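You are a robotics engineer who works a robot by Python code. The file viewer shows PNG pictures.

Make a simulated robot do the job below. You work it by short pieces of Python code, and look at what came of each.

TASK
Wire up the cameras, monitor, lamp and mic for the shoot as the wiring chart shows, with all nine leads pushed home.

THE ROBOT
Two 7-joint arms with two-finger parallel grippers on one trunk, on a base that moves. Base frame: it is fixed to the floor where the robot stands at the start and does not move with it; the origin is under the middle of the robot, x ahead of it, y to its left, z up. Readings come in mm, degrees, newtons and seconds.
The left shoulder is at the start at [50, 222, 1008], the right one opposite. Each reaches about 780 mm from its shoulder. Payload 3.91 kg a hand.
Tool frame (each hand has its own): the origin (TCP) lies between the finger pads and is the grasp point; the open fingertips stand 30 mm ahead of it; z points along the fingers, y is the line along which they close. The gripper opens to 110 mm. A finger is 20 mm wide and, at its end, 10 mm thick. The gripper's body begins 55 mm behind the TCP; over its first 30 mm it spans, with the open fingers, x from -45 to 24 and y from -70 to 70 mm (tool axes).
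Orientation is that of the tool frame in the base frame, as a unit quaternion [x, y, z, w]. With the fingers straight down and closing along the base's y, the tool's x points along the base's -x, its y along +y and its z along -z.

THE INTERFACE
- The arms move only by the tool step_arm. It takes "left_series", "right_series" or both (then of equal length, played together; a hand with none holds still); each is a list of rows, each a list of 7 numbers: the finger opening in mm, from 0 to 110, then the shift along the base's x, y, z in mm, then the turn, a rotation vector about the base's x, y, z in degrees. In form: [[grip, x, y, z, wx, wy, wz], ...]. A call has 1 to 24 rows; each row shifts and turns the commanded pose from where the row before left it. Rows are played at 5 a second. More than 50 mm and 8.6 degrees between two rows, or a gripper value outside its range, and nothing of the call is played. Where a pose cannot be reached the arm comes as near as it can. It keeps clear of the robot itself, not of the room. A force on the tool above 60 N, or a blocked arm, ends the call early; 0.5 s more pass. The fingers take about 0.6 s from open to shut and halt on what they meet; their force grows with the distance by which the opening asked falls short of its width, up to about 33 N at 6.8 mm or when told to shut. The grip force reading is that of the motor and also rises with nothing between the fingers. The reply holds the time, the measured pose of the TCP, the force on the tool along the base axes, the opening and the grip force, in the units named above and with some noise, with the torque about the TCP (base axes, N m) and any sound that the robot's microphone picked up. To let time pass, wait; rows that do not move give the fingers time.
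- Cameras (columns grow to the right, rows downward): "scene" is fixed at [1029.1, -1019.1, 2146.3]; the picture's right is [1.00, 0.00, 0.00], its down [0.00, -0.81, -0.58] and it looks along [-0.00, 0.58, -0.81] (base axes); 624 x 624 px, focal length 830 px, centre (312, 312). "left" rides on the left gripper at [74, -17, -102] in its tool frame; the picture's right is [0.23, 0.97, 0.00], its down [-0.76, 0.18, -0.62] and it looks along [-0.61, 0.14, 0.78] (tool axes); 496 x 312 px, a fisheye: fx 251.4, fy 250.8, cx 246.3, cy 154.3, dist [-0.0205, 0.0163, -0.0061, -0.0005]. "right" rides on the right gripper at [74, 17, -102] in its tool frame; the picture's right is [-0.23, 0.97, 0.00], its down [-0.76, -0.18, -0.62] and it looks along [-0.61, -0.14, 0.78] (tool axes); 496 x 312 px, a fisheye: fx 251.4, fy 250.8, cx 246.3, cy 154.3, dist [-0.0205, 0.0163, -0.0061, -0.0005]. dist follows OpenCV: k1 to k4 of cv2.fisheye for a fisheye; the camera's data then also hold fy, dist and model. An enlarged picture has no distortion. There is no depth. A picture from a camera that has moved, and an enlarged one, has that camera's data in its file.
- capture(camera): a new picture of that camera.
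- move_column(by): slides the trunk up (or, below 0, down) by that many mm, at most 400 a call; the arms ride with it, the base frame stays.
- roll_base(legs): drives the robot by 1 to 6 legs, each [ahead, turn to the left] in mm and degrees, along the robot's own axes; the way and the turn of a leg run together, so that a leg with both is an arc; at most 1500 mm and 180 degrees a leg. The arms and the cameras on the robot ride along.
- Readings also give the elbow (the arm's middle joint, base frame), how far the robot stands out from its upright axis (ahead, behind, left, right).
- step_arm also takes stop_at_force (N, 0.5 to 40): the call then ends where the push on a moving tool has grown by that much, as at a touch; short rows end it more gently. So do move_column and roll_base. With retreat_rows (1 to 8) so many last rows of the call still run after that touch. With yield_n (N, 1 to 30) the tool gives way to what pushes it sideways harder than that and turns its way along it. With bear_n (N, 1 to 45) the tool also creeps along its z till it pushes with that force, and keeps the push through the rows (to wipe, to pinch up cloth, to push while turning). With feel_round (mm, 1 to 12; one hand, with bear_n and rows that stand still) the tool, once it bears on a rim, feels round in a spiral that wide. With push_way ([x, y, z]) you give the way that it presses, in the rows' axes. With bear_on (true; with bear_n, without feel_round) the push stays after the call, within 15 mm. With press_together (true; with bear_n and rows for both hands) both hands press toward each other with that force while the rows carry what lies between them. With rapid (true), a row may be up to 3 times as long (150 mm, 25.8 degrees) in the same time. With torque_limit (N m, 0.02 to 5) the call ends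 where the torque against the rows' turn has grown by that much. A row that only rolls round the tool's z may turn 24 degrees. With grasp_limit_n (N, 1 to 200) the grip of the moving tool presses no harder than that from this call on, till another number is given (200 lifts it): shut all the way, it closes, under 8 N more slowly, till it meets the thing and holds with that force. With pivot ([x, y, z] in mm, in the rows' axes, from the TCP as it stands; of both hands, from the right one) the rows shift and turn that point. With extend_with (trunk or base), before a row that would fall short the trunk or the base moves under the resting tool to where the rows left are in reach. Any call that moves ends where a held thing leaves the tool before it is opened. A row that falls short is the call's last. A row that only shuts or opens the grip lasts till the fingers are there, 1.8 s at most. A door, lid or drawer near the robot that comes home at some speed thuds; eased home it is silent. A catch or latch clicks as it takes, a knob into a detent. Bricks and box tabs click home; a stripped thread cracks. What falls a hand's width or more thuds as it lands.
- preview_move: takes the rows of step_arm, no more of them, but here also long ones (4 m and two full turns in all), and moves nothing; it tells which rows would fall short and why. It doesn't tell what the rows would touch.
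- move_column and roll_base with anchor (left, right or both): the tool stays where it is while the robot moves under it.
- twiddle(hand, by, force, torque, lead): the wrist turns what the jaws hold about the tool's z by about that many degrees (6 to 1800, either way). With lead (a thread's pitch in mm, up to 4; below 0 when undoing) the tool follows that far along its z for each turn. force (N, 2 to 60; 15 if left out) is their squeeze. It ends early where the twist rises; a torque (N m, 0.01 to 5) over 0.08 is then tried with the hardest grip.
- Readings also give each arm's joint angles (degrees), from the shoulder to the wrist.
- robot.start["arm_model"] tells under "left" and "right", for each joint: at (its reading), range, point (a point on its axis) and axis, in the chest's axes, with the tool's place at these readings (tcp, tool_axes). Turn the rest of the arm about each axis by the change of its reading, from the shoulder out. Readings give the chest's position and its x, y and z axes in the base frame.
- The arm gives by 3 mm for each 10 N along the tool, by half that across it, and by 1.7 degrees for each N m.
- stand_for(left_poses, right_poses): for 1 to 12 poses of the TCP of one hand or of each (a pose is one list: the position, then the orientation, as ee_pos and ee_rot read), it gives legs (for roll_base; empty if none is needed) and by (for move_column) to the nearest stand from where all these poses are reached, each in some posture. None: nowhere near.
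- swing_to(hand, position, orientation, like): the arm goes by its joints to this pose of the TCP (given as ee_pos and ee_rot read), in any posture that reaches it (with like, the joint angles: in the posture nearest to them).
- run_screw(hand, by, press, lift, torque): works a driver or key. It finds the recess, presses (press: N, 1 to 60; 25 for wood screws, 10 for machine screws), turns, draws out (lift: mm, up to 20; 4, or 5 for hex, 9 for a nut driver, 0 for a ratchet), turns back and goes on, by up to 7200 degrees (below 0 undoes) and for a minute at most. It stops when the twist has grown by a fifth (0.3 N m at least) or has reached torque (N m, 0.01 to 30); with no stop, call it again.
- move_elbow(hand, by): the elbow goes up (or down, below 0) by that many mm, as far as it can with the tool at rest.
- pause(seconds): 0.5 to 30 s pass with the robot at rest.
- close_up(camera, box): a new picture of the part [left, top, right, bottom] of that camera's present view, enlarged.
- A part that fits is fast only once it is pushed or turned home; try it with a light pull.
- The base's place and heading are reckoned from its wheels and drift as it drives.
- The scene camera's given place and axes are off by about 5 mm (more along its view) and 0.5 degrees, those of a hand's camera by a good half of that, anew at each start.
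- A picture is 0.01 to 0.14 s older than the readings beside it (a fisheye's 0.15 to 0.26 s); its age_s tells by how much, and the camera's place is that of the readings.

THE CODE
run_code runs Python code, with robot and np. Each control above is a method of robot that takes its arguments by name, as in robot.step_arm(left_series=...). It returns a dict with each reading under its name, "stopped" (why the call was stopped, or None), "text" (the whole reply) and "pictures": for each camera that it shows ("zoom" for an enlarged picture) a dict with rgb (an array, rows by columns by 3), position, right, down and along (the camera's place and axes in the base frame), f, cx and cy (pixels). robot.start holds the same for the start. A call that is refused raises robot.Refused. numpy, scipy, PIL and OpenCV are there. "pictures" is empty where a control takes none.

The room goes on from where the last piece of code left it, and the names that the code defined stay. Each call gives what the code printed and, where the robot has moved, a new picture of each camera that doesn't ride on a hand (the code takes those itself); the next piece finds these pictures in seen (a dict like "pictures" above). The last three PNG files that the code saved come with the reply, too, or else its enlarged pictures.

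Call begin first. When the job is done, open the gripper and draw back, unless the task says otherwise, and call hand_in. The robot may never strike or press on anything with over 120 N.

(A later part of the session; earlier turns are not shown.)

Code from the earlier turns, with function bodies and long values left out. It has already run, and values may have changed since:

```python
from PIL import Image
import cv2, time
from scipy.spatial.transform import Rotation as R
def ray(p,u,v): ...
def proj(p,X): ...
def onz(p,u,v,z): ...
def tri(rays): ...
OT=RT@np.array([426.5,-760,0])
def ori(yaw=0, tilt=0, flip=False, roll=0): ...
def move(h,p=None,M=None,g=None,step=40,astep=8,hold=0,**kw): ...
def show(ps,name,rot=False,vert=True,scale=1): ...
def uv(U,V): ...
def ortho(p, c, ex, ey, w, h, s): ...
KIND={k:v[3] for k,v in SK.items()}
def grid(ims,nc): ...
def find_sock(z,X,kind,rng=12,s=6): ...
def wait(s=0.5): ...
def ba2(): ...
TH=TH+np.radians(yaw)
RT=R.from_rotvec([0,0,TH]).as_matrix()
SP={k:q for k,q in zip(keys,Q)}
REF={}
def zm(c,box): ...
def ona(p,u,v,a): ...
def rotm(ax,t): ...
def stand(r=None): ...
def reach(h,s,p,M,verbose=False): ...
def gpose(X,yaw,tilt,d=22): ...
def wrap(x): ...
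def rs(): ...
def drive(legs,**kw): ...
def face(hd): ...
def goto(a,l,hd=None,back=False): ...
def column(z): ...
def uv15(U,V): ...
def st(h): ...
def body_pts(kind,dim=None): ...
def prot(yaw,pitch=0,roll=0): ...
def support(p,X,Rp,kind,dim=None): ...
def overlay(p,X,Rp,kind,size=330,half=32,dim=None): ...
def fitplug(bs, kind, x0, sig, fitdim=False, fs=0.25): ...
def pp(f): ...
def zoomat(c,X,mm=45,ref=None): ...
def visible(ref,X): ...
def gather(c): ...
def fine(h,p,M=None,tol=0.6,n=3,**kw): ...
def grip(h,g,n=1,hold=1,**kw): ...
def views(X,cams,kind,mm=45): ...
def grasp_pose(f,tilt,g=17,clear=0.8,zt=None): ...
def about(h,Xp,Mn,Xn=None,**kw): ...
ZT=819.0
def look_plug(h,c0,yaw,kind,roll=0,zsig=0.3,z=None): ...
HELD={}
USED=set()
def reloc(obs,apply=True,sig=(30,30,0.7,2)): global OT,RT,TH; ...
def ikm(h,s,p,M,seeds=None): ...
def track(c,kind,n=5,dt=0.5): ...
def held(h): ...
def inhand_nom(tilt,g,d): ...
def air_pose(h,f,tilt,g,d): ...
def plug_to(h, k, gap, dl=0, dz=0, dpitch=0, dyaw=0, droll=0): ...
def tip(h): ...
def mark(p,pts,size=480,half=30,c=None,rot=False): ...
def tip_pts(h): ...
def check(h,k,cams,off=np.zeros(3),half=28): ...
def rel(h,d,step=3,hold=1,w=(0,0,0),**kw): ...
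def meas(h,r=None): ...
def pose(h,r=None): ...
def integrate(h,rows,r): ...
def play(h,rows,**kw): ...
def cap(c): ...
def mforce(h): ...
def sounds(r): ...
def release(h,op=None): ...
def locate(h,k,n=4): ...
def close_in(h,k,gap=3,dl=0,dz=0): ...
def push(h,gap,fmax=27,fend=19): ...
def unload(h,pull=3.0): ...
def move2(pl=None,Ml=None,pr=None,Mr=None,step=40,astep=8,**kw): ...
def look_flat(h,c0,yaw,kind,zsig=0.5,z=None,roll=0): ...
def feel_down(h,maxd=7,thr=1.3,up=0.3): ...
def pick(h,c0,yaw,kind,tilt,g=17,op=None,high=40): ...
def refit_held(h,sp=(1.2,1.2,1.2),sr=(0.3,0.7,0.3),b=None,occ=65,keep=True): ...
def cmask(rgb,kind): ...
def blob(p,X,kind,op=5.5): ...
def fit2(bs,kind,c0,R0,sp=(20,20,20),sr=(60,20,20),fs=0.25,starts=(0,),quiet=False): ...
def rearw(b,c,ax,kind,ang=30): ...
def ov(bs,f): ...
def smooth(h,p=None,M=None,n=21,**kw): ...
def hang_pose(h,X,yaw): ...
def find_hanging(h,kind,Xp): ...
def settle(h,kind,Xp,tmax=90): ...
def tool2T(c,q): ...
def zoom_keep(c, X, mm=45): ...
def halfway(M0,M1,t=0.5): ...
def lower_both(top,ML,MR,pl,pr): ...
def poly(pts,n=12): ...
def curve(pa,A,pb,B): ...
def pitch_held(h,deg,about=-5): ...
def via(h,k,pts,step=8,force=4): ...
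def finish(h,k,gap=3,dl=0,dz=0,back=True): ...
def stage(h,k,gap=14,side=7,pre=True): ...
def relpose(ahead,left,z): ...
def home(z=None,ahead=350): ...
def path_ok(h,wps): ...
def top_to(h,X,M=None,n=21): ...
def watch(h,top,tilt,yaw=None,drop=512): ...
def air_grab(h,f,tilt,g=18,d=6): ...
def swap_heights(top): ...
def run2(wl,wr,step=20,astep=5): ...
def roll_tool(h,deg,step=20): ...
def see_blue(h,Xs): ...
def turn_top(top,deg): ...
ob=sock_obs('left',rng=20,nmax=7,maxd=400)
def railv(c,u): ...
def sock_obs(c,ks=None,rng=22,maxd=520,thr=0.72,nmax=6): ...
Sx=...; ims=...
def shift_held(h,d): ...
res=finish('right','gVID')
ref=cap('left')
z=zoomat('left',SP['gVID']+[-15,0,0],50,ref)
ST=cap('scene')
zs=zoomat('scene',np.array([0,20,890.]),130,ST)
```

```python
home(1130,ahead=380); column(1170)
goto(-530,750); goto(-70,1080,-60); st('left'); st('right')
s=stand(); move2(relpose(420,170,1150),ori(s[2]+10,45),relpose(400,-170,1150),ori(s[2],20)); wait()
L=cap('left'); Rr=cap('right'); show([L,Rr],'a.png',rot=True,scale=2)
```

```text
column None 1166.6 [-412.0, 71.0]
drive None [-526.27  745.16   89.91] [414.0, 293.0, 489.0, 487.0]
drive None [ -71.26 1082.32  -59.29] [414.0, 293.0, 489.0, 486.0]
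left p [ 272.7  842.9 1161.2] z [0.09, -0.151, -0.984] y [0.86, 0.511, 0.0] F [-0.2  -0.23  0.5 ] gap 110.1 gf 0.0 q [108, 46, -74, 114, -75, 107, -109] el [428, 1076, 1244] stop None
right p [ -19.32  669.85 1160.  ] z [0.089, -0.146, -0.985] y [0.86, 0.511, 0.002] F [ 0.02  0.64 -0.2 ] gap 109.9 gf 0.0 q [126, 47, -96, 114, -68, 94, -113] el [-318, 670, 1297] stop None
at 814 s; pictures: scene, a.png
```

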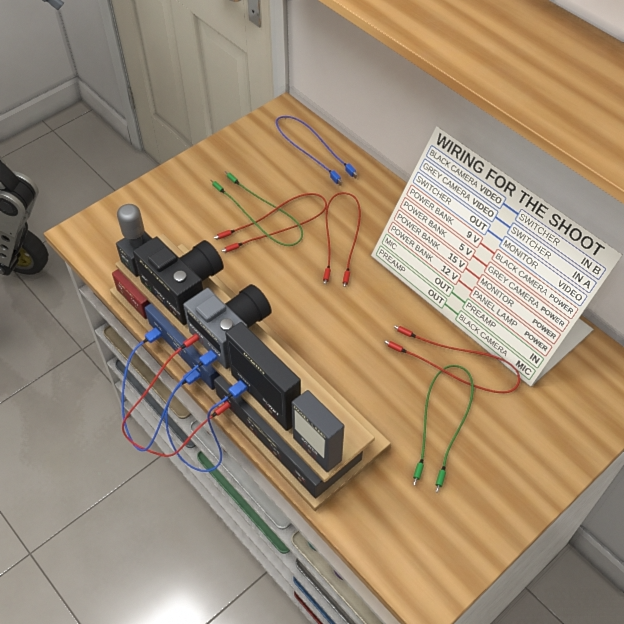

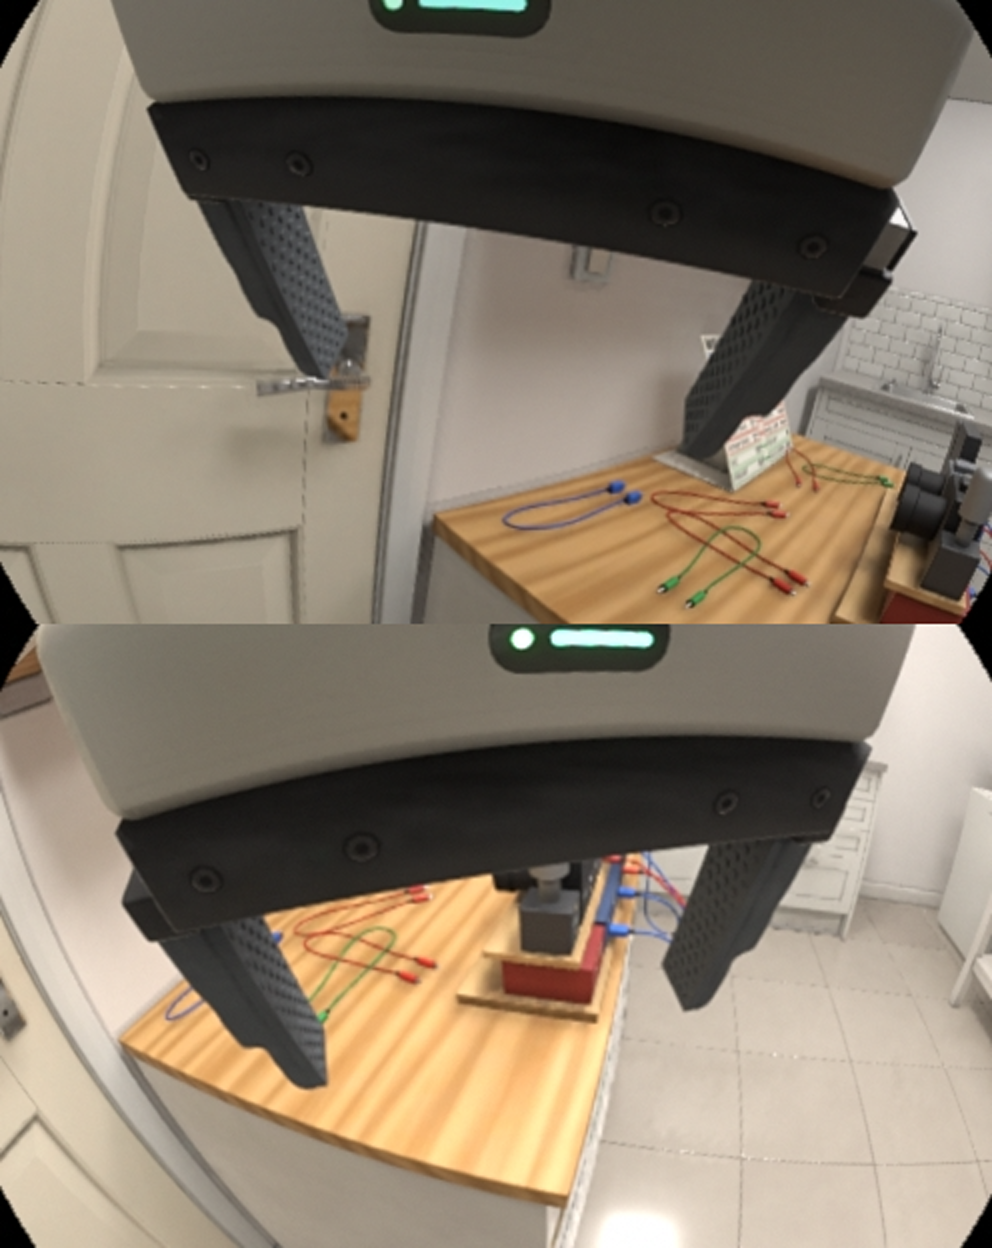

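```python
ST=cap('scene')
cS=[onz(ST,45,233,ZT),onz(ST,287,94,ZT)]; print('scene corners',cS)
cF=onz(Rr,*uv(565,1197-624),ZT); cB=onz(L,*uv(436,513),ZT); cB2=onz(Rr,*uv(121,1040-624),ZT); print(cF,cB,cB2)
print('switch',ona(L,*uv(594,262),670),ona(L,*uv(575,280),670),'handle',tri([ray(L,*uv(343,416)),ray(Rr,*uv(8,1015-624))]),ona(L,*uv(260,388),640),ona(L,*uv(365,383),640))
print('shelf',ona(Rr,*uv(3,712-624),665),ona(Rr,*uv(48,695-624),665))
def reloc_pts(true,seen):
    global RT,OT,TH
    A=np.array(true)[:,:2]; B=np.array(seen)[:,:2]; a_=A-A.mean(0); b_=B-B.mean(0)
    th=np.arctan2((a_[:,0]*b_[:,1]-a_[:,1]*b_[:,0]).sum(),(a_*b_).sum()); Rz=rotm([0,0,1],th); t=B.mean(0)-Rz[:2,:2]@A.mean(0)
    print('frame shift',t,np.degrees(th),'res',np.abs(A@Rz[:2,:2].T+t-B).max())
    OT=OT+RT@np.array([t[0],t[1],0]); TH+=th; RT=R.from_rotvec([0,0,TH]).as_matrix()
reloc_pts(cS,[cF,(cB+cB2)/2]); print(rs())
```

```text
scene corners [array([-15.32, 523.58, 819.  ]), array([654.36, 518.54, 819.  ])]
[ -9.36 537.62 819.  ] [662.1  534.91 819.  ] [647.43 538.67 819.  ]
switch [ 670.    309.35 1174.64] [ 670.    344.87 1144.18] handle (array([684.44, 667.69, 957.54]), array([3.19, 3.19])) [ 640.    777.3  1012.29] [ 640.    666.36 1015.06]
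shelf [ 665.    520.67 1316.65] [ 665.    447.83 1317.49]
frame shift [ 6.46 14.15] 0.35940782871101806 res 2.7879155184588456
[ -71.02 1068.64  -59.65]
at 814 s; pictures: none, as the robot has not moved
```

```python
drive([[265,0]]); s=stand(); print(s); st('left'); st('right')
for tl in(15,30): reach('left',s,*gpose([548,410,821],-90,tl,28),True)
if path_ok('left',[([470,500,1020],ori(-90,25)),([545,450,900],ori(-90,25))]):
    move('left',[470,500,1020],ori(-90,25),step=25); st('left'); move('left',[535,450,905],ori(-90,25),step=20); st('left')
wait(); L=cap('left'); show([L],'a.png',rot=True,scale=2)
def toplocal(c,X,w=240,h=200,s=3,name='b.png',z=None,ref=None):
    X=np.array([X[0],X[1],ZT+2 if z is None else z]); ref=ref or cap(c); p=zoomat(c,X,max(w,h)*0.6,ref) if c=='scene' else ref
    im=ortho(p,X,[0,-1,0],[-1,0,0],w,h,s).copy()
    for l in range(-600,600,20):
        u=int((X[1]-l)*s+w*s/2)
        if 0<u<im.shape[1]:
            if l%40==0: cv2.putText(im,str(l),(u-12,12),0,0.4,(0,0,0),1)
            for a_ in range(-100,700,20): cv2.drawMarker(im,(u,int((X[0]-a_)*s+h*s/2)),(0,0,0),cv2.MARKER_CROSS,5,1)
    for a_ in range(-100,700,20): cv2.putText(im,str(a_),(2,int((X[0]-a_)*s+h*s/2)+4),0,0.4,(0,0,0),1)
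    Image.fromarray(im).save(name)
toplocal('left',[570,380],ref=L)
```

```text
drive None [ 66.08 841.58 -59.55] [460.0, 293.0, 492.0, 494.0]
[  65.6   838.29  -59.69 1169.  ]
left p [ 423.2  563.1 1150. ] z [0.456, -0.539, -0.708] y [0.761, 0.649, -0.004] F [-0.11 -1.5   0.1 ] gap 110.1 gf 0.1 q [110, 48, -84, 132, -111, 99, -90] el [560, 846, 1242] stop None
right p [ 120.98  409.11 1149.5 ] z [0.169, -0.293, -0.941] y [0.862, 0.507, -0.003] F [0.47 0.39 0.  ] gap 109.9 gf 0.1 q [126, 48, -97, 119, -79, 89, -110] el [-196, 431, 1288] stop None
left err 0.0 q [  54.   20.  -40.   58. -134.   82.  169.] elbow [ 480.  746. 1014.]
left err 0.0 q [  42.   25.  -33.   72. -135.   70.  169.] elbow [483. 798. 977.]
every row is in reach
left p [ 469.18  500.93 1021.  ] z [0.001, -0.424, -0.906] y [1.0, -0.005, 0.003] F [-0.02  0.28 -0.5 ] gap 110.1 gf 0.0 q [93, 52, -89, 107, -98, 70, -154] el [575, 851, 1177] stop None
left p [536.48 451.07 904.5 ] z [0.003, -0.424, -0.906] y [1.0, 0.003, 0.001] F [ 0.51 -0.18 -0.2 ] gap 110.1 gf 0.0 q [80, 44, -93, 83, -101, 55, -169] el [559, 816, 1130] stop None
at 820 s; pictures: scene, a.png, b.png
```

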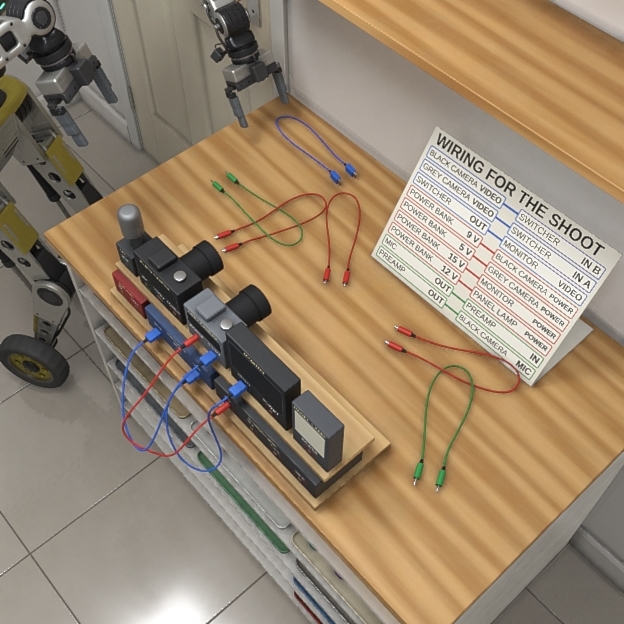

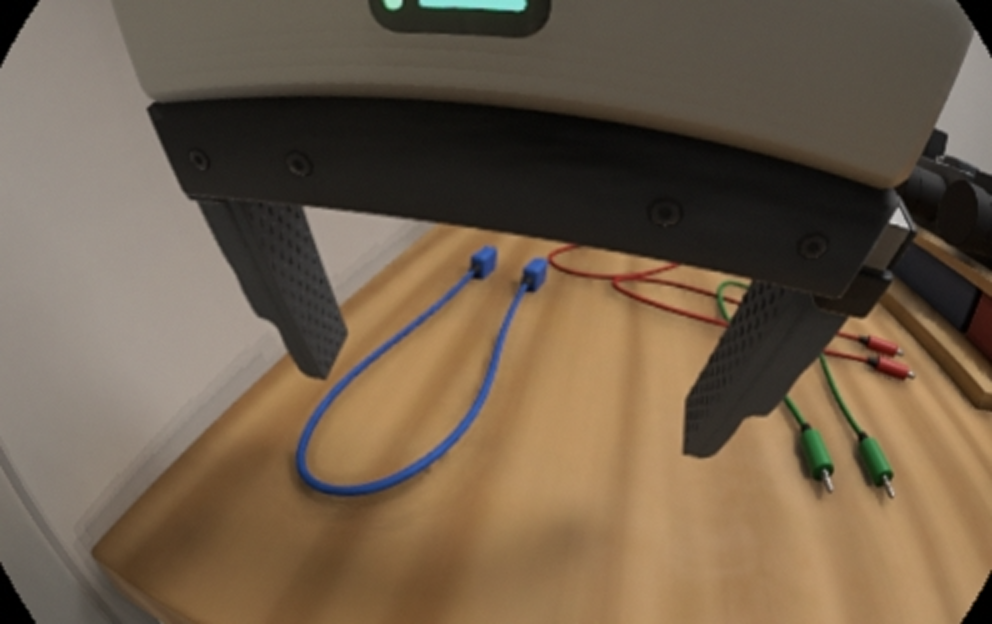

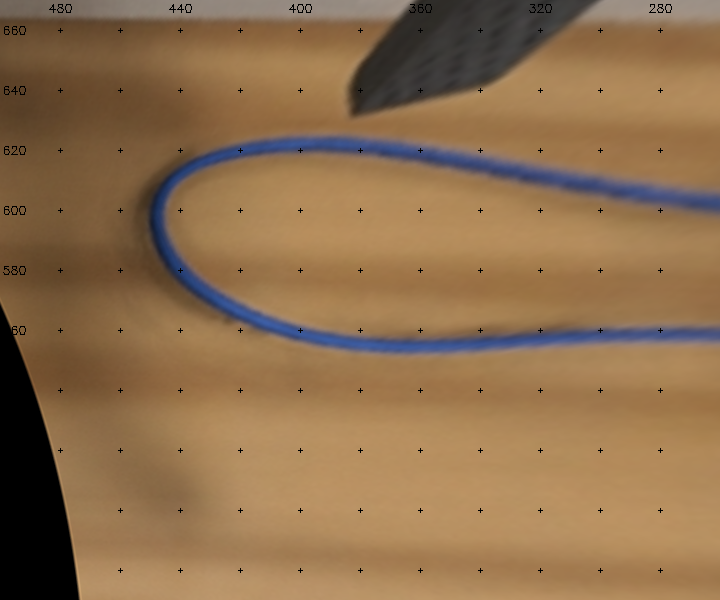

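```python
def cable_pose(X,yaw,tilt):
    M=ori(yaw,tilt); t=np.radians(tilt); c=np.array([X[0],X[1],ZT+0.5+10*np.sin(abs(t))]); return c-30*M[:,2],M
p,M=cable_pose([557,390],-86,12)
if path_ok('left',[(p+[0,0,30],M),(p,M)]):
    move('left',p+[0,0,25],M,g=36,step=15); wait(0.6); L=cap('left'); toplocal('left',[557,390],w=120,h=100,s=5,ref=L); st('left')
```

```text
left hand would fall short: row 1, 2 (row 1: joint 7 at its end (1 is at the shoulder); short by 37.0 mm and 8.0 degrees; another posture of the arm reaches the last pose; with extend_with the robot looks for a place from which the rows are in reach)
at 820 s; pictures: scene
```

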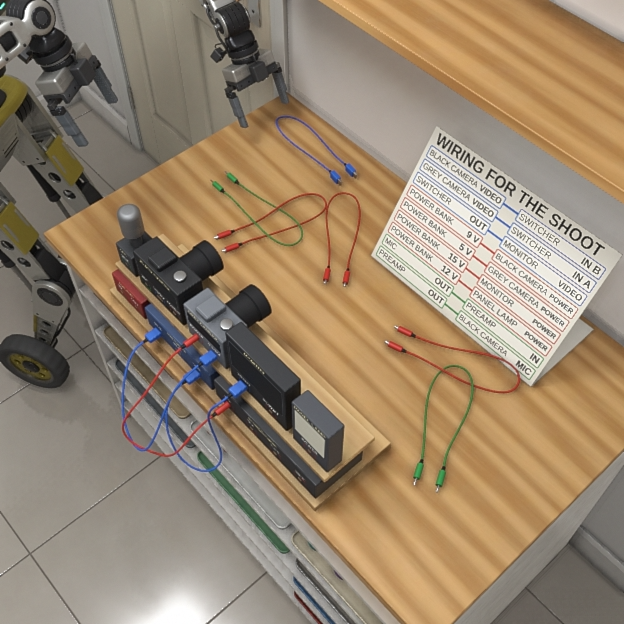

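```python
move('left',[480,450,950],ori(-70,10),step=20); move('left',[480,440,950],ori(5,0)); move('left',[490,430,950],ori(82,-14)); st('left')
p,M=cable_pose([557,390],82,-14)
if path_ok('left',[(p+[0,0,30],M),(p,M)]):
    move('left',p+[0,0,25],M,g=36,step=15); wait(0.6); L=cap('left'); toplocal('left',[557,390],w=120,h=100,s=5,ref=L); st('left')
```

```text
left p [490. 430. 950.] z [-0.034, -0.24, -0.97] y [-0.99, 0.139, 0.0] F [ 0.17 -0.41  0.  ] gap 110.1 gf 0.1 q [85, 34, -89, 76, -95, 73, 5] el [540, 761, 1151] stop None
every row is in reach
left p [558.86 399.37 875.23] z [-0.03, -0.243, -0.969] y [-0.991, 0.131, -0.002] F [-0.31 -0.66  0.  ] gap 36.3 gf 0.0 q [78, 23, -88, 45, -92, 66, -17] el [502, 723, 1111] stop None
at 829 s; pictures: scene, b.png
```

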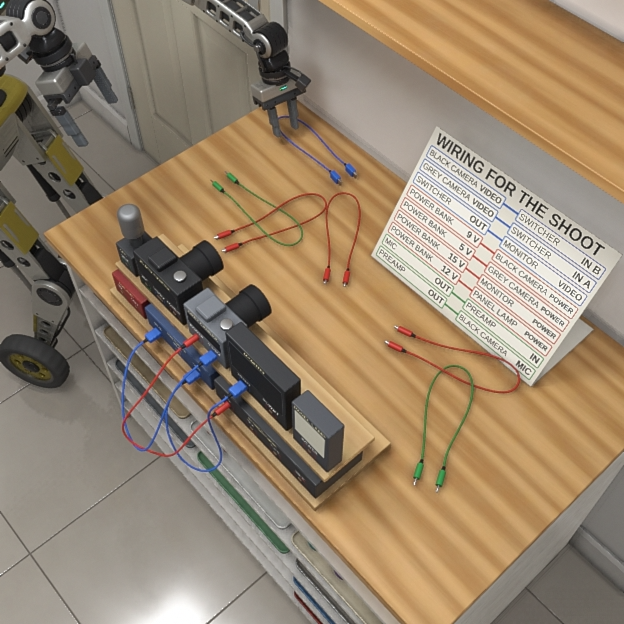

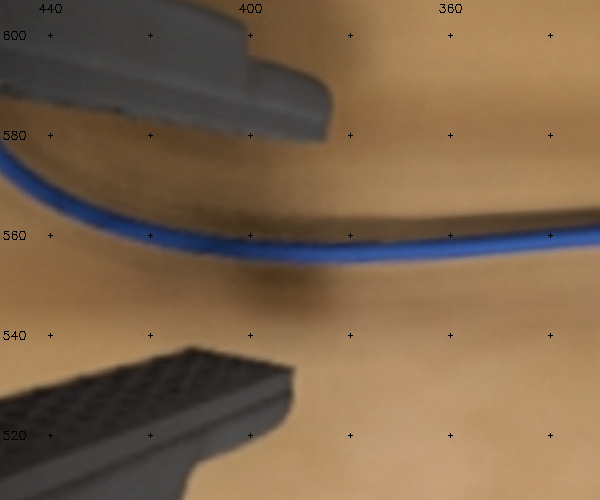

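```python
p,M=cable_pose([556.5,392],88,-8)
if path_ok('left',[(p+[0,0,20],M),(p,M)]):
    move('left',p+[0,0,12],M,g=24,step=8); r=move('left',p+[0,0,2.5],M,step=4,stop_at_force=3); feel_down('left',up=0.2)
    grip('left',0,hold=3,grasp_limit_n=20); st('left')
    p,M=pose('left'); move('left',p+[0,0,40],step=8); st('left')
    wait(0.6); z1=zoomat('left',p+[0,0,10],60)
    smooth('left',[440,420,1060],n=14); st('left'); wait(0.6)
    ST=cap('scene'); show([z1,zoomat('scene',np.array([480,350,900.]),220,ST)],'b.png',vert=False)
```

```text
every row is in reach
touch after 4.8 [-0.29  0.48  2.35]
left p [556.65 396.17 849.2 ] z [-0.005, -0.139, -0.99] y [-0.999, 0.035, 0.0] F [ 1.44 -0.33  2.3 ] gap 3.1 gf 21.0 q [76, 13, -89, 28, -92, 70, -18] el [466, 685, 1102] stop None
left p [556.65 396.17 889.2 ] z [-0.005, -0.139, -0.99] y [-0.999, 0.035, 0.0] F [-0.21 -0.09  0.  ] gap 3.1 gf 20.8 q [80, 17, -89, 36, -92, 74, -14] el [485, 697, 1121] stop None
left p [ 440.  420. 1060.] z [-0.005, -0.138, -0.99] y [-0.999, 0.04, -0.0] F [-0.01 -0.92 -0.5 ] gap 3.1 gf 20.9 q [96, 24, -86, 72, -89, 91, 16] el [508, 723, 1206] stop None
at 846 s; pictures: scene, b.png
```

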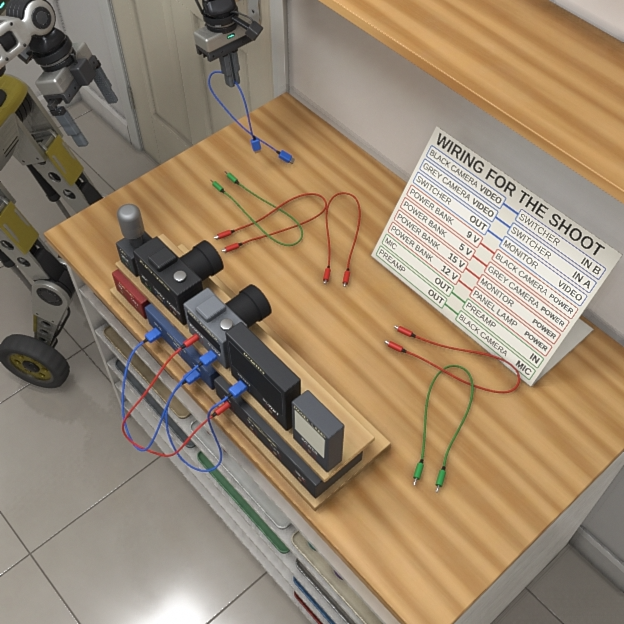

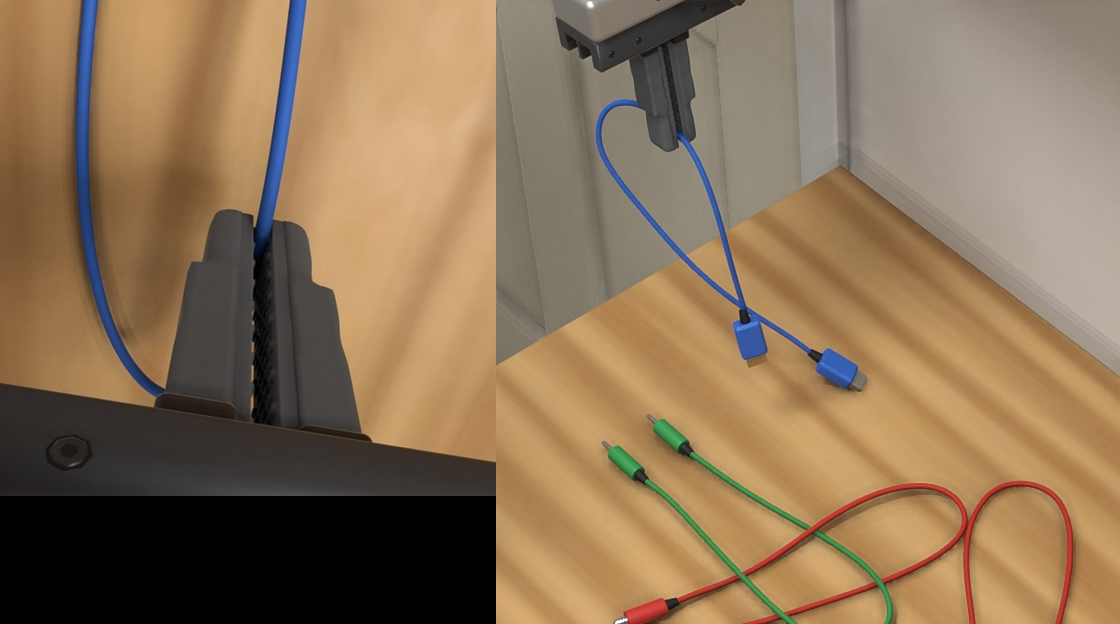

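```python
grip('left',0,hold=0,grasp_limit_n=25)
smooth('left',[350,450,1130],ori(50,0),n=14); st('left')
smooth('left',[330,480,1300],ori(-20,20),n=21); st('left')
s=stand(); smooth('left',relpose(400,130,1400),ori(s[2],45),n=21); st('left')
move('right',relpose(340,-200,1150),ori(s[2],10))
wait(1); ST=cap('scene'); show([zm('scene',[0,0,312,312])],'b.png')
```

```text
left p [ 350.  450. 1130.] z [0.0, 0.0, -1.0] y [-0.766, 0.643, 0.0] F [ 0.45 -0.39 -0.8 ] gap 3.1 gf 21.1 q [104, 16, -83, 75, -79, 104, -9] el [477, 697, 1250] stop None
left p [ 330.  480. 1300.] z [0.321, -0.117, -0.94] y [0.342, 0.94, 0.0] F [0.56 0.04 0.1 ] gap 3.1 gf 21.1 q [140, 7, -103, 68, -63, 106, -85] el [392, 749, 1398] stop None
left p [ 378.54  560.89 1400.  ] z [0.357, -0.61, -0.707] y [0.863, 0.505, 0.0] F [ 0.36 -0.05 -0.1 ] gap 3.1 gf 20.9 q [152, 33, -93, 93, -76, 96, -120] el [467, 875, 1400] stop None
at 864 s; pictures: scene, b.png
```

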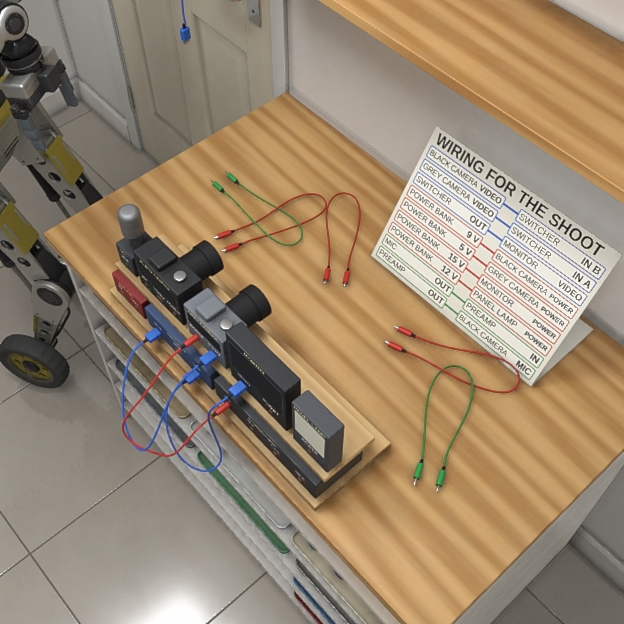

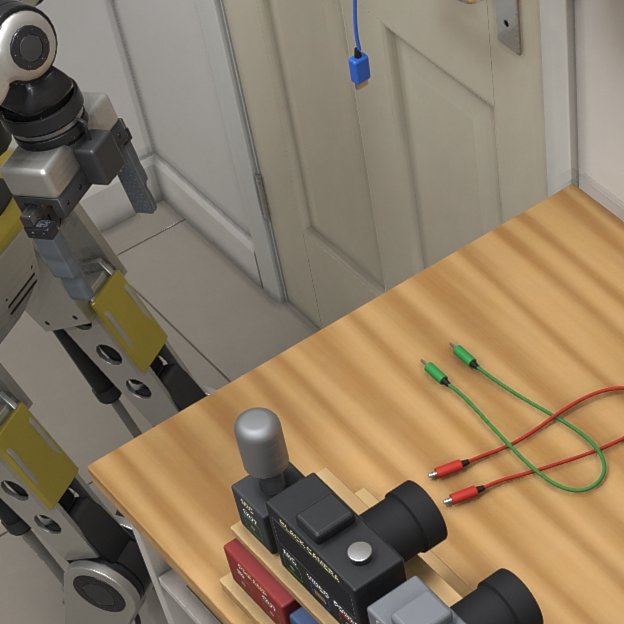

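```python
drive([[-265,0]]); goto(-570,750); goto(-570,60,0); column(1210); s=stand(); print(s); st('left')
Xp=relpose(450,130,1085)
Mg=ori(100,76,flip=True); u=np.array([np.cos(np.radians(100)),np.sin(np.radians(100)),0])
move('right',Xp-170*u+[0,0,150],Mg,astep=7,g=110); wait(10); st('right')
Rr=cap('right'); L=cap('left'); show([Rr,L['rgb'][::-1,::-1]],'a.png',scale=1.5)
```

```text
drive None [ -69.17 1070.61  -59.55] [426.0, 293.0, 431.0, 520.0]
drive None [-567.38  745.44 -147.15] [427.0, 293.0, 431.0, 520.0]
drive None [-577.54   49.13   -2.15] [427.0, 293.0, 431.0, 520.0]
column None 1208.2 [-452.0, 30.0]
[-576.25   49.86   -2.14 1208.2 ]
left p [-172.86  165.62 1439.2 ] z [0.711, -0.025, -0.703] y [0.037, 0.999, 0.002] F [ 0.25 -0.48 -0.4 ] gap 3.1 gf 21.5 q [152, 33, -93, 92, -76, 96, -120] el [-388, 411, 1434] stop None
right p [ -92.52   -3.13 1236.5 ] z [-0.175, 0.955, -0.24] y [0.984, 0.179, -0.005] F [ 0.35 -0.97  0.  ] gap 109.9 gf 0.0 q [98, 38, -90, 78, -13, 64, -76] el [-295, -348, 1250] stop None
at 939 s; pictures: scene, a.png
```

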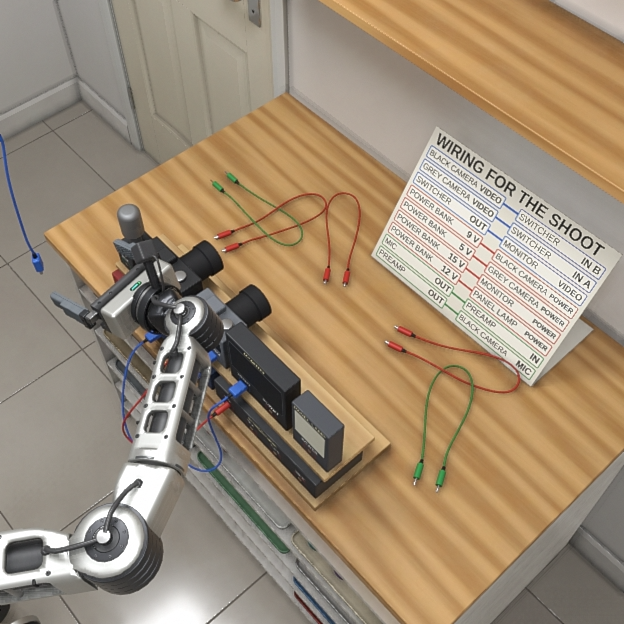

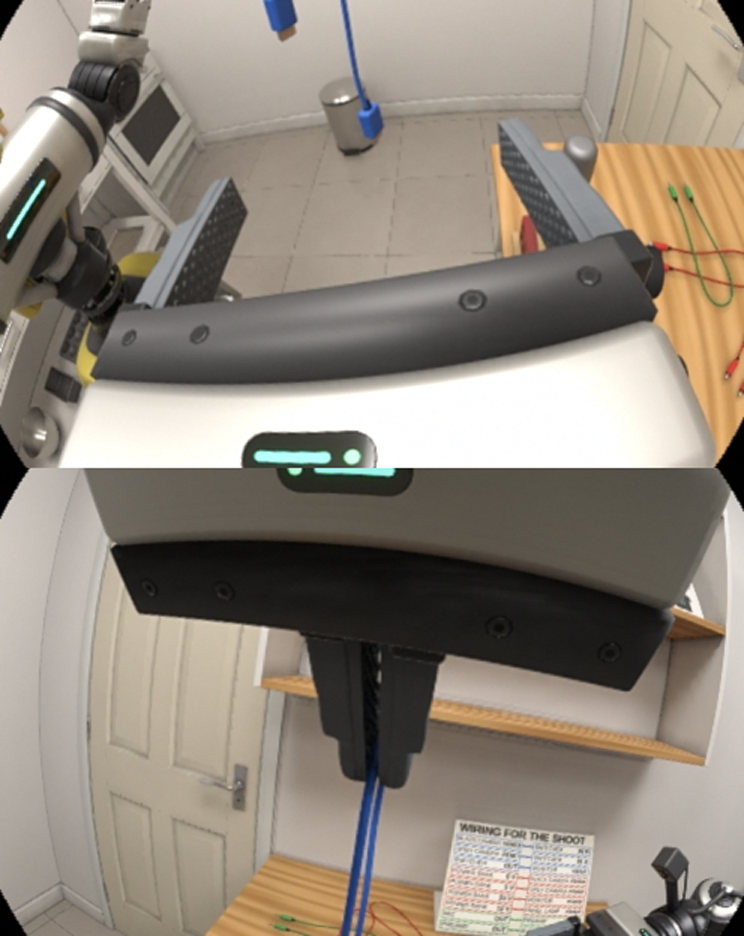

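```python
ST=cap('scene'); Xp,e=tri([ray(Rr,370/1.5,120/1.5),ray(ST,38,262)]); print(Xp,e)
move('right',Xp-70*u+[0,0,45],Mg,step=20); Xs=settle('right','b',Xp); fh,b,wd=see_blue('right',Xs); st('right')
show(ov([b],fh),'b.png'); show([REF['right']],'a.png',scale=1.5)
```

```text
[-138.59  184.79 1137.06] [0.5 0.5]
3 6.0; 10 1.4; 15 38.9; 37 0.1; 
fit c [-129.93  166.52 1142.55] ax [-0.0, 0.016, -1.0] wide [0.457, 0.889, 0.014] rms 0.24 med 0.07
wide dir 62.79492876630951
right p [-127.66  115.68 1182.68] z [-0.169, 0.956, -0.241] y [0.985, 0.174, -0.0] F [-0.19 -0.37 -0.4 ] gap 109.9 gf 0.2 q [94, 26, -93, 87, -16, 44, -76] el [-264, -301, 1232] stop None
at 980 s; pictures: scene, b.png, a.png
```

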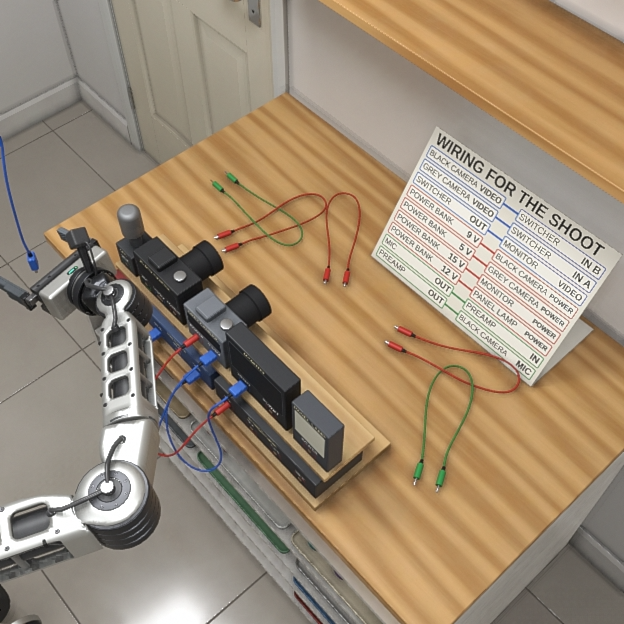

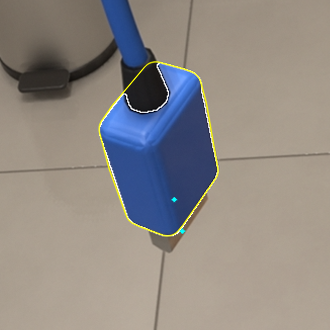

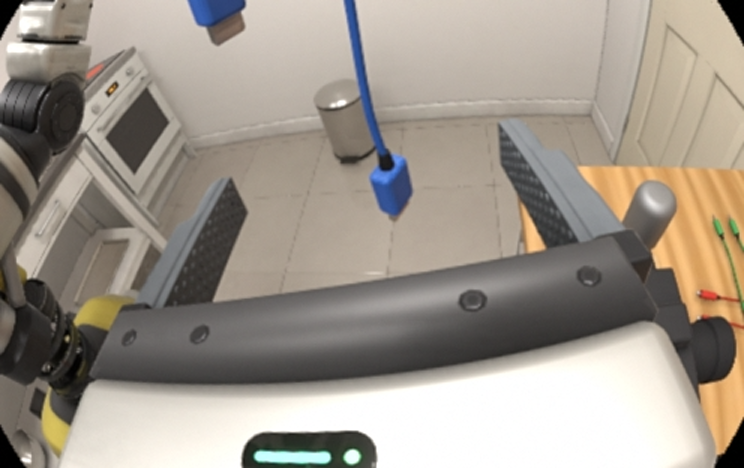

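```python
pl,Ml=pose('left'); Rz=rotm([0,0,1],np.radians(-45)); piv=np.array([Xs[0],Xs[1],pl[2]]); off=np.array([-25,0,-40.])
pn=piv+Rz@(pl-piv)+off
move('right',pose('right')[0]+off+[0,-25,0],step=20)
if path_ok('left',[(pn,Rz@Ml)]):
    smooth('left',pn,Rz@Ml,n=21); st('left'); wait(8)
    Xs=settle('right','b',fh['c']+off); fh,b,wd=see_blue('right',Xs)
    show(ov([b],fh),'b.png'); show([REF['right']],'a.png',scale=1.5)
    p,M=air_pose('right',fh,14,18,5)
    if abs(wd-8)<18 and path_ok('right',[(p-40*M[:,2],M),(p,M)]):
        ims=air_grab('right',fh,14,g=18,d=5); show([grid(ims,3)],'b.png')
```

```text
every row is in reach
left p [-189.9   197.22 1399.13] z [0.482, -0.519, -0.706] y [0.733, 0.68, 0.0] F [ 0.25 -0.48 -1.4 ] gap 3.1 gf 20.5 q [136, 55, -80, 103, -61, 83, -164] el [-381, 497, 1356] stop None
2 0.0; 
fit c [-159.91  167.2  1103.53] ax [0.028, 0.004, -1.0] wide [0.948, 0.317, 0.027] rms 0.08 med 0.03
wide dir 18.474920454689652
every row is in reach
fit c [-160.66  165.74 1104.17] ax [0.034, -0.004, -0.999] wide [0.951, 0.306, 0.031] rms 0.07 med 0.04
fit c [-160.86  165.83 1102.25] ax [0.035, 0.001, -0.999] wide [0.951, 0.306, 0.034] rms 0.07 med 0.03
right p [-152.36  143.19 1112.58] z [-0.289, 0.924, -0.251] y [0.951, 0.306, 0.034] F [-0.32 -0.52  0.4 ] gap 17.9 gf 31.2 q [85, 21, -93, 84, -20, 47, -84] el [-254, -274, 1190] stop None
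fit c [-3.71 -1.9  26.59] ax [-0.969, 0.001, 0.247] wide [0.001, 1.0, -0.0] rms 0.31 med 0.16
right in hand X [-17.47  -1.5   29.35] -> [-17.28  -1.89  30.05] tilt 14.3
at 1003 s; pictures: scene, a.png, b.png
```

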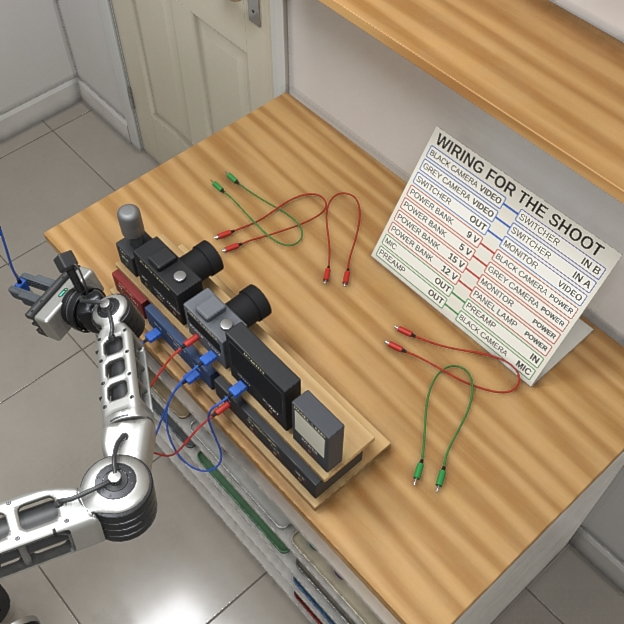

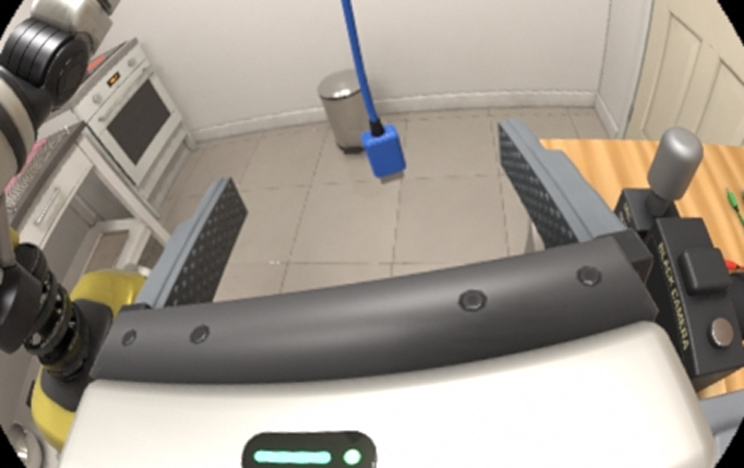

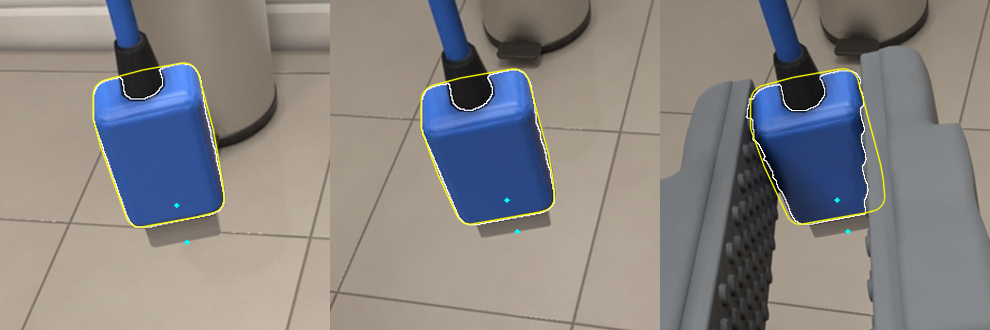

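```python
HELD['right']['X'][1]=-1.5
s=stand(); hd=s[2]; _,Mo=pose('right'); pN,MN=hang_pose('right',relpose(415,-110,1580),hd); Ml=ori(hd-30,55)
wl=[(relpose(*x)-30*Ml[:,2],Ml) for x in[(420,200,1335),(420,180,1290),(420,110,1290),(415,10,1325)]]
wr=[]
for x,t in(((420,60,1150),0.2),((420,-30,1290),0.5),((415,-90,1450),0.8)):
    M=halfway(Mo,MN,t); wr.append((relpose(*x)-M@HELD['right']['X'],M))
wr.append((pN,MN))
if run2(wl,wr,step=15):
    wait(1); L=cap('left'); ST=cap('scene'); show([L['rgb'][::-1,::-1],zm('scene',[0,100,330,430])],'a.png',vert=False)
```

```text
right hand would fall short: row 11, 12, 13, 14, 15, 16 (row 11: the arm would meet the robot's body; short by 8.0 mm and 3.0 degrees; another posture of the arm reaches the last pose; with extend_with the robot looks for a place from which the rows are in reach)
at 1003 s; pictures: scene
```

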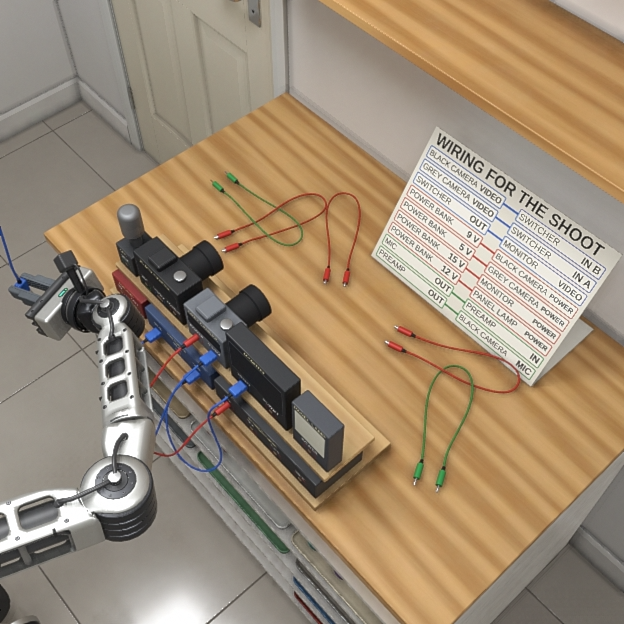

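```python
pN,MN=hang_pose('right',relpose(445,-160,1580),hd); Ml=ori(hd-30,55)
wl=[(relpose(*x)-30*Ml[:,2],Ml) for x in[(430,200,1335),(440,160,1290),(445,70,1280),(445,-35,1325)]]
wr=[]
for x,t in(((430,55,1150),0.2),((445,-55,1290),0.5),((450,-135,1450),0.8)):
    M=halfway(Mo,MN,t); wr.append((relpose(*x)-M@HELD['right']['X'],M))
wr.append((pN,MN))
if run2(wl,wr,step=15):
    wait(1); L=cap('left'); ST=cap('scene'); show([L['rgb'][::-1,::-1],zm('scene',[0,100,330,430])],'a.png',vert=False)
```

```text
every row is in reach
left p [-160.61  247.77 1352.21] z [0.694, -0.436, -0.574] y [0.532, 0.847, -0.0] F [-0.02  0.28 -0.6 ] gap 3.1 gf 20.8 q [131, 69, -83, 118, -78, 72, -152] el [-418, 538, 1301] stop None
right p [-151.38   77.6  1181.88] z [-0.05, 0.743, -0.668] y [0.854, 0.378, 0.357] F [-0.18  0.55  0.2 ] gap 17.8 gf 31.9 q [113, 29, -104, 97, -38, 46, -74] el [-288, -314, 1325] stop None
left p [-152.1   207.43 1307.21] z [0.694, -0.436, -0.574] y [0.532, 0.847, -0.0] F [ 0.46 -0.54  0.3 ] gap 3.1 gf 21.1 q [127, 66, -85, 124, -86, 66, -143] el [-396, 528, 1301] stop None
right p [-161.76  -16.69 1310.84] z [0.541, 0.298, -0.787] y [0.481, 0.658, 0.58] F [-0.33 -0.38  0.3 ] gap 17.8 gf 31.1 q [149, 33, -110, 107, -64, 62, -70] el [-401, -326, 1432] stop None
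left p [-150.46  117.3  1297.21] z [0.694, -0.436, -0.574] y [0.532, 0.847, -0.0] F [1.06 0.   0.2 ] gap 3.1 gf 20.7 q [127, 49, -88, 124, -96, 65, -125] el [-344, 473, 1345] stop None
right p [-165.18  -92.42 1442.78] z [0.964, -0.028, -0.263] y [0.119, 0.934, 0.337] F [ 0.33 -0.69 -0.9 ] gap 17.8 gf 31.1 q [152, 41, -96, 116, -105, 80, -83] el [-429, -357, 1423] stop None
left p [-154.38   12.38 1342.21] z [0.694, -0.436, -0.574] y [0.532, 0.847, -0.0] F [0.15 0.93 0.2 ] gap 3.1 gf 20.9 q [132, 26, -86, 108, -94, 68, -118] el [-308, 376, 1397] stop None
right p [-163.02 -123.15 1555.85] z [0.968, -0.036, 0.247] y [0.037, 0.999, 0.001] F [-0.53  0.46 -0.4 ] gap 17.9 gf 31.6 q [152, 45, -96, 114, -133, 72, -102] el [-437, -374, 1410] stop None
at 1014 s; pictures: scene, a.png
```

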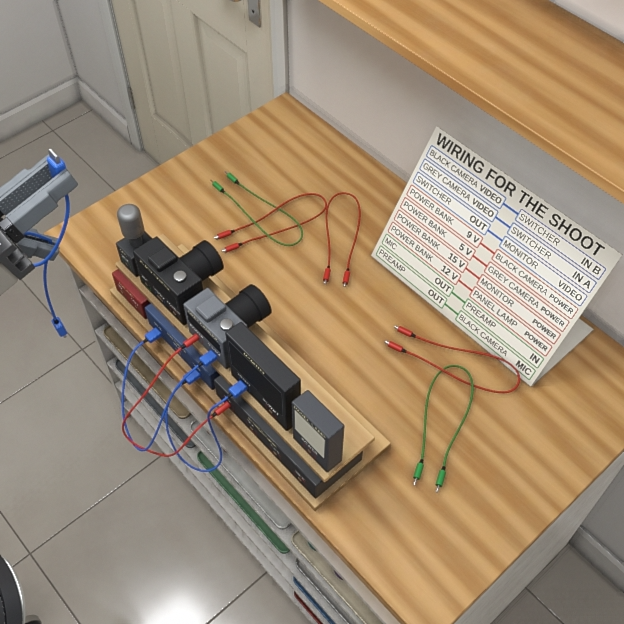

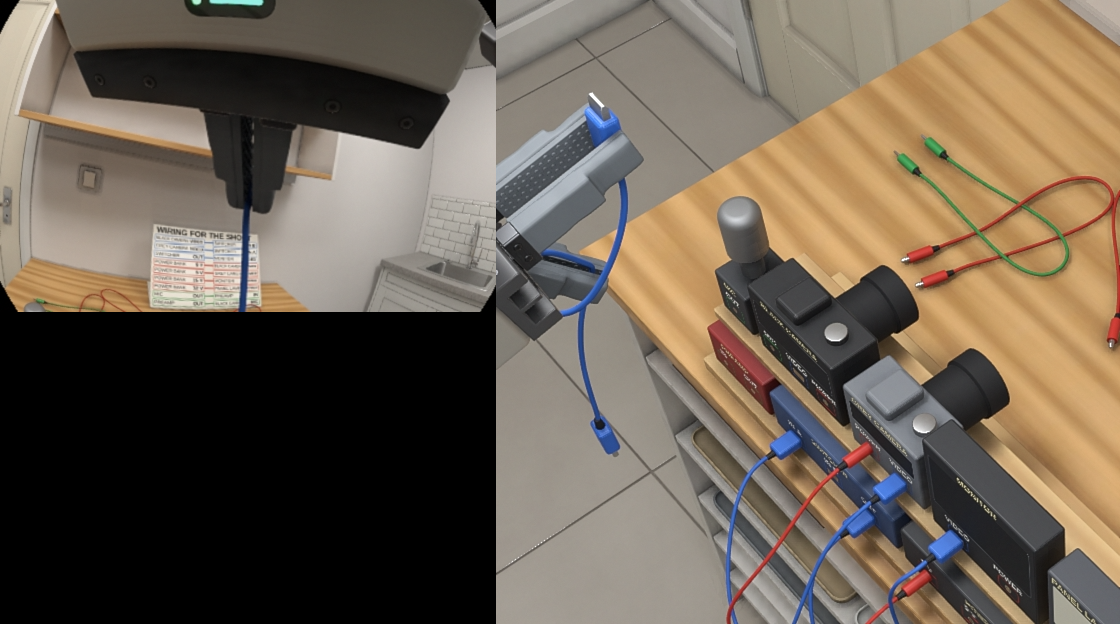

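```python
rel('left',[0,-55,-40],step=8,stop_at_force=2.5); st('left')
grip('left',30,n=6,hold=3,grasp_limit_n=200); grip('left',80,n=5,hold=3)
wait(0.5); z1=zm('scene',[0,130,260,390])
p,M=pose('left'); r=move('left',p-70*M[:,2],step=8,stop_at_force=2.5); st('left'); st('right')
wait(0.5); z2=zm('scene',[0,130,330,460]); show([z1,z2],'a.png',vert=False)
```

```text
left p [-154.81  -42.45 1302.45] z [0.696, -0.436, -0.571] y [0.532, 0.847, 0.002] F [ 0.22 -0.06 -0.6 ] gap 3.1 gf 21.4 q [129, 17, -90, 107, -102, 66, -108] el [-289, 329, 1398] stop None
left p [-203.51  -11.95 1342.41] z [0.696, -0.436, -0.571] y [0.532, 0.847, 0.002] F [-0.36  0.05 -0.3 ] gap 80.4 gf 0.0 q [136, 22, -84, 112, -93, 72, -109] el [-317, 356, 1417] stop None
right p [-163.02 -123.15 1555.85] z [0.968, -0.036, 0.247] y [0.037, 0.999, 0.001] F [-0.59  0.38 -0.8 ] gap 17.8 gf 31.5 q [152, 45, -96, 114, -133, 72, -102] el [-435, -373, 1413] stop None
at 1030 s; pictures: scene, a.png
```

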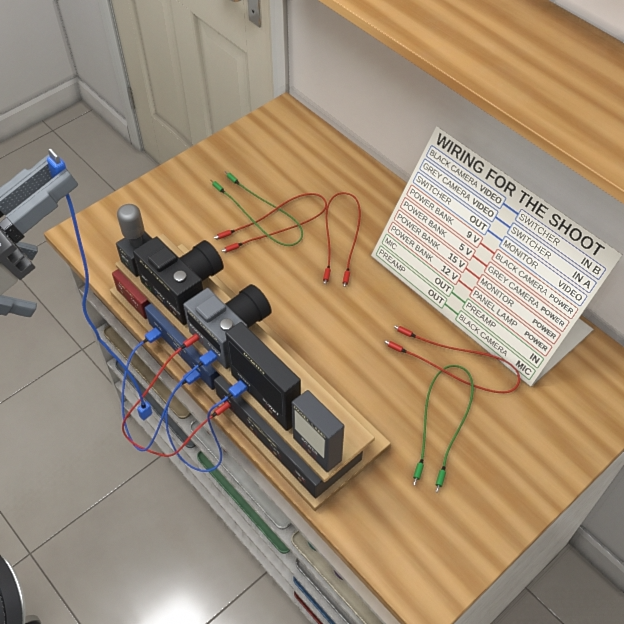

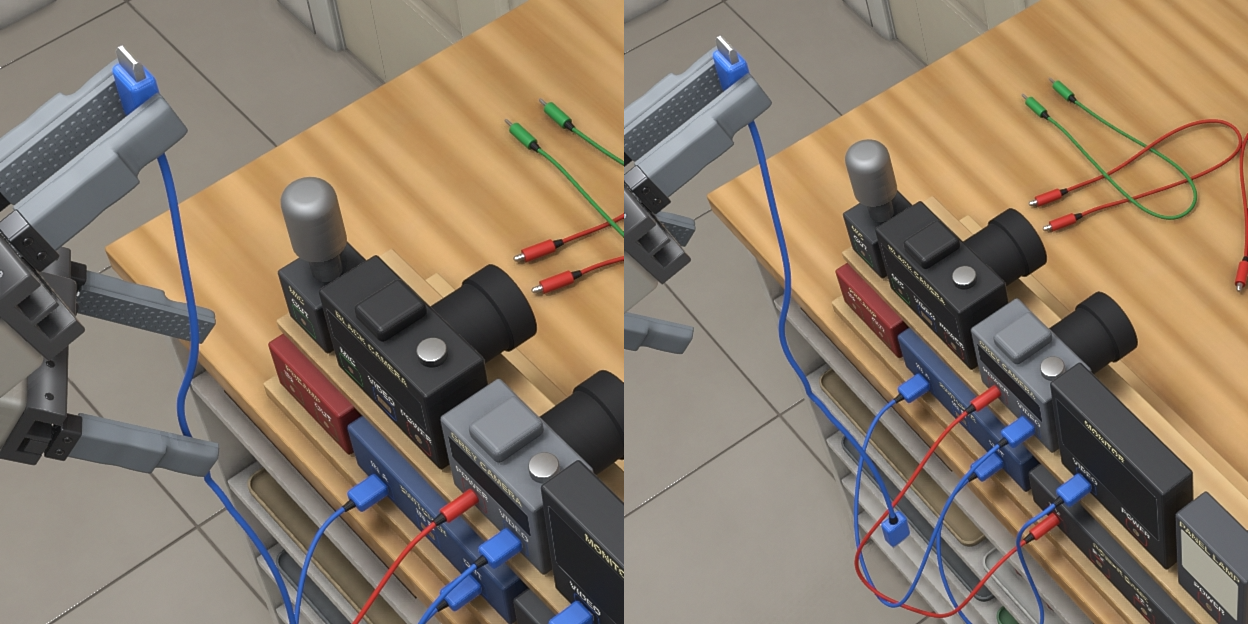

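```python
move('left',[-190,110,1220],ori(-30,40),g=110,step=30)
Xp=watch('left','right',20,yaw=-90,drop=508); wait(4); Xs=settle('left','b',Xp); fh,b,wd=see_blue('left',Xs)
show(ov([b],fh),'b.png'); show([REF['left']],'a.png',scale=1.5)
```

```text
every row is in reach
left p [-138.23  -63.61 1127.  ] z [0.0, -0.94, -0.342] y [-1.0, -0.0, 0.0] F [0.75 0.41 0.4 ] gap 110.1 gf 0.0 q [91, 28, -95, 99, -44, 22, -50] el [-242, 382, 1217] stop None
2 0.1; 
fit c [-136.46 -124.36 1066.45] ax [-0.025, 0.051, -0.998] wide [0.998, 0.056, -0.022] rms 0.05 med 0.03
wide dir 3.238325232749986
at 1043 s; pictures: scene, b.png, a.png
```

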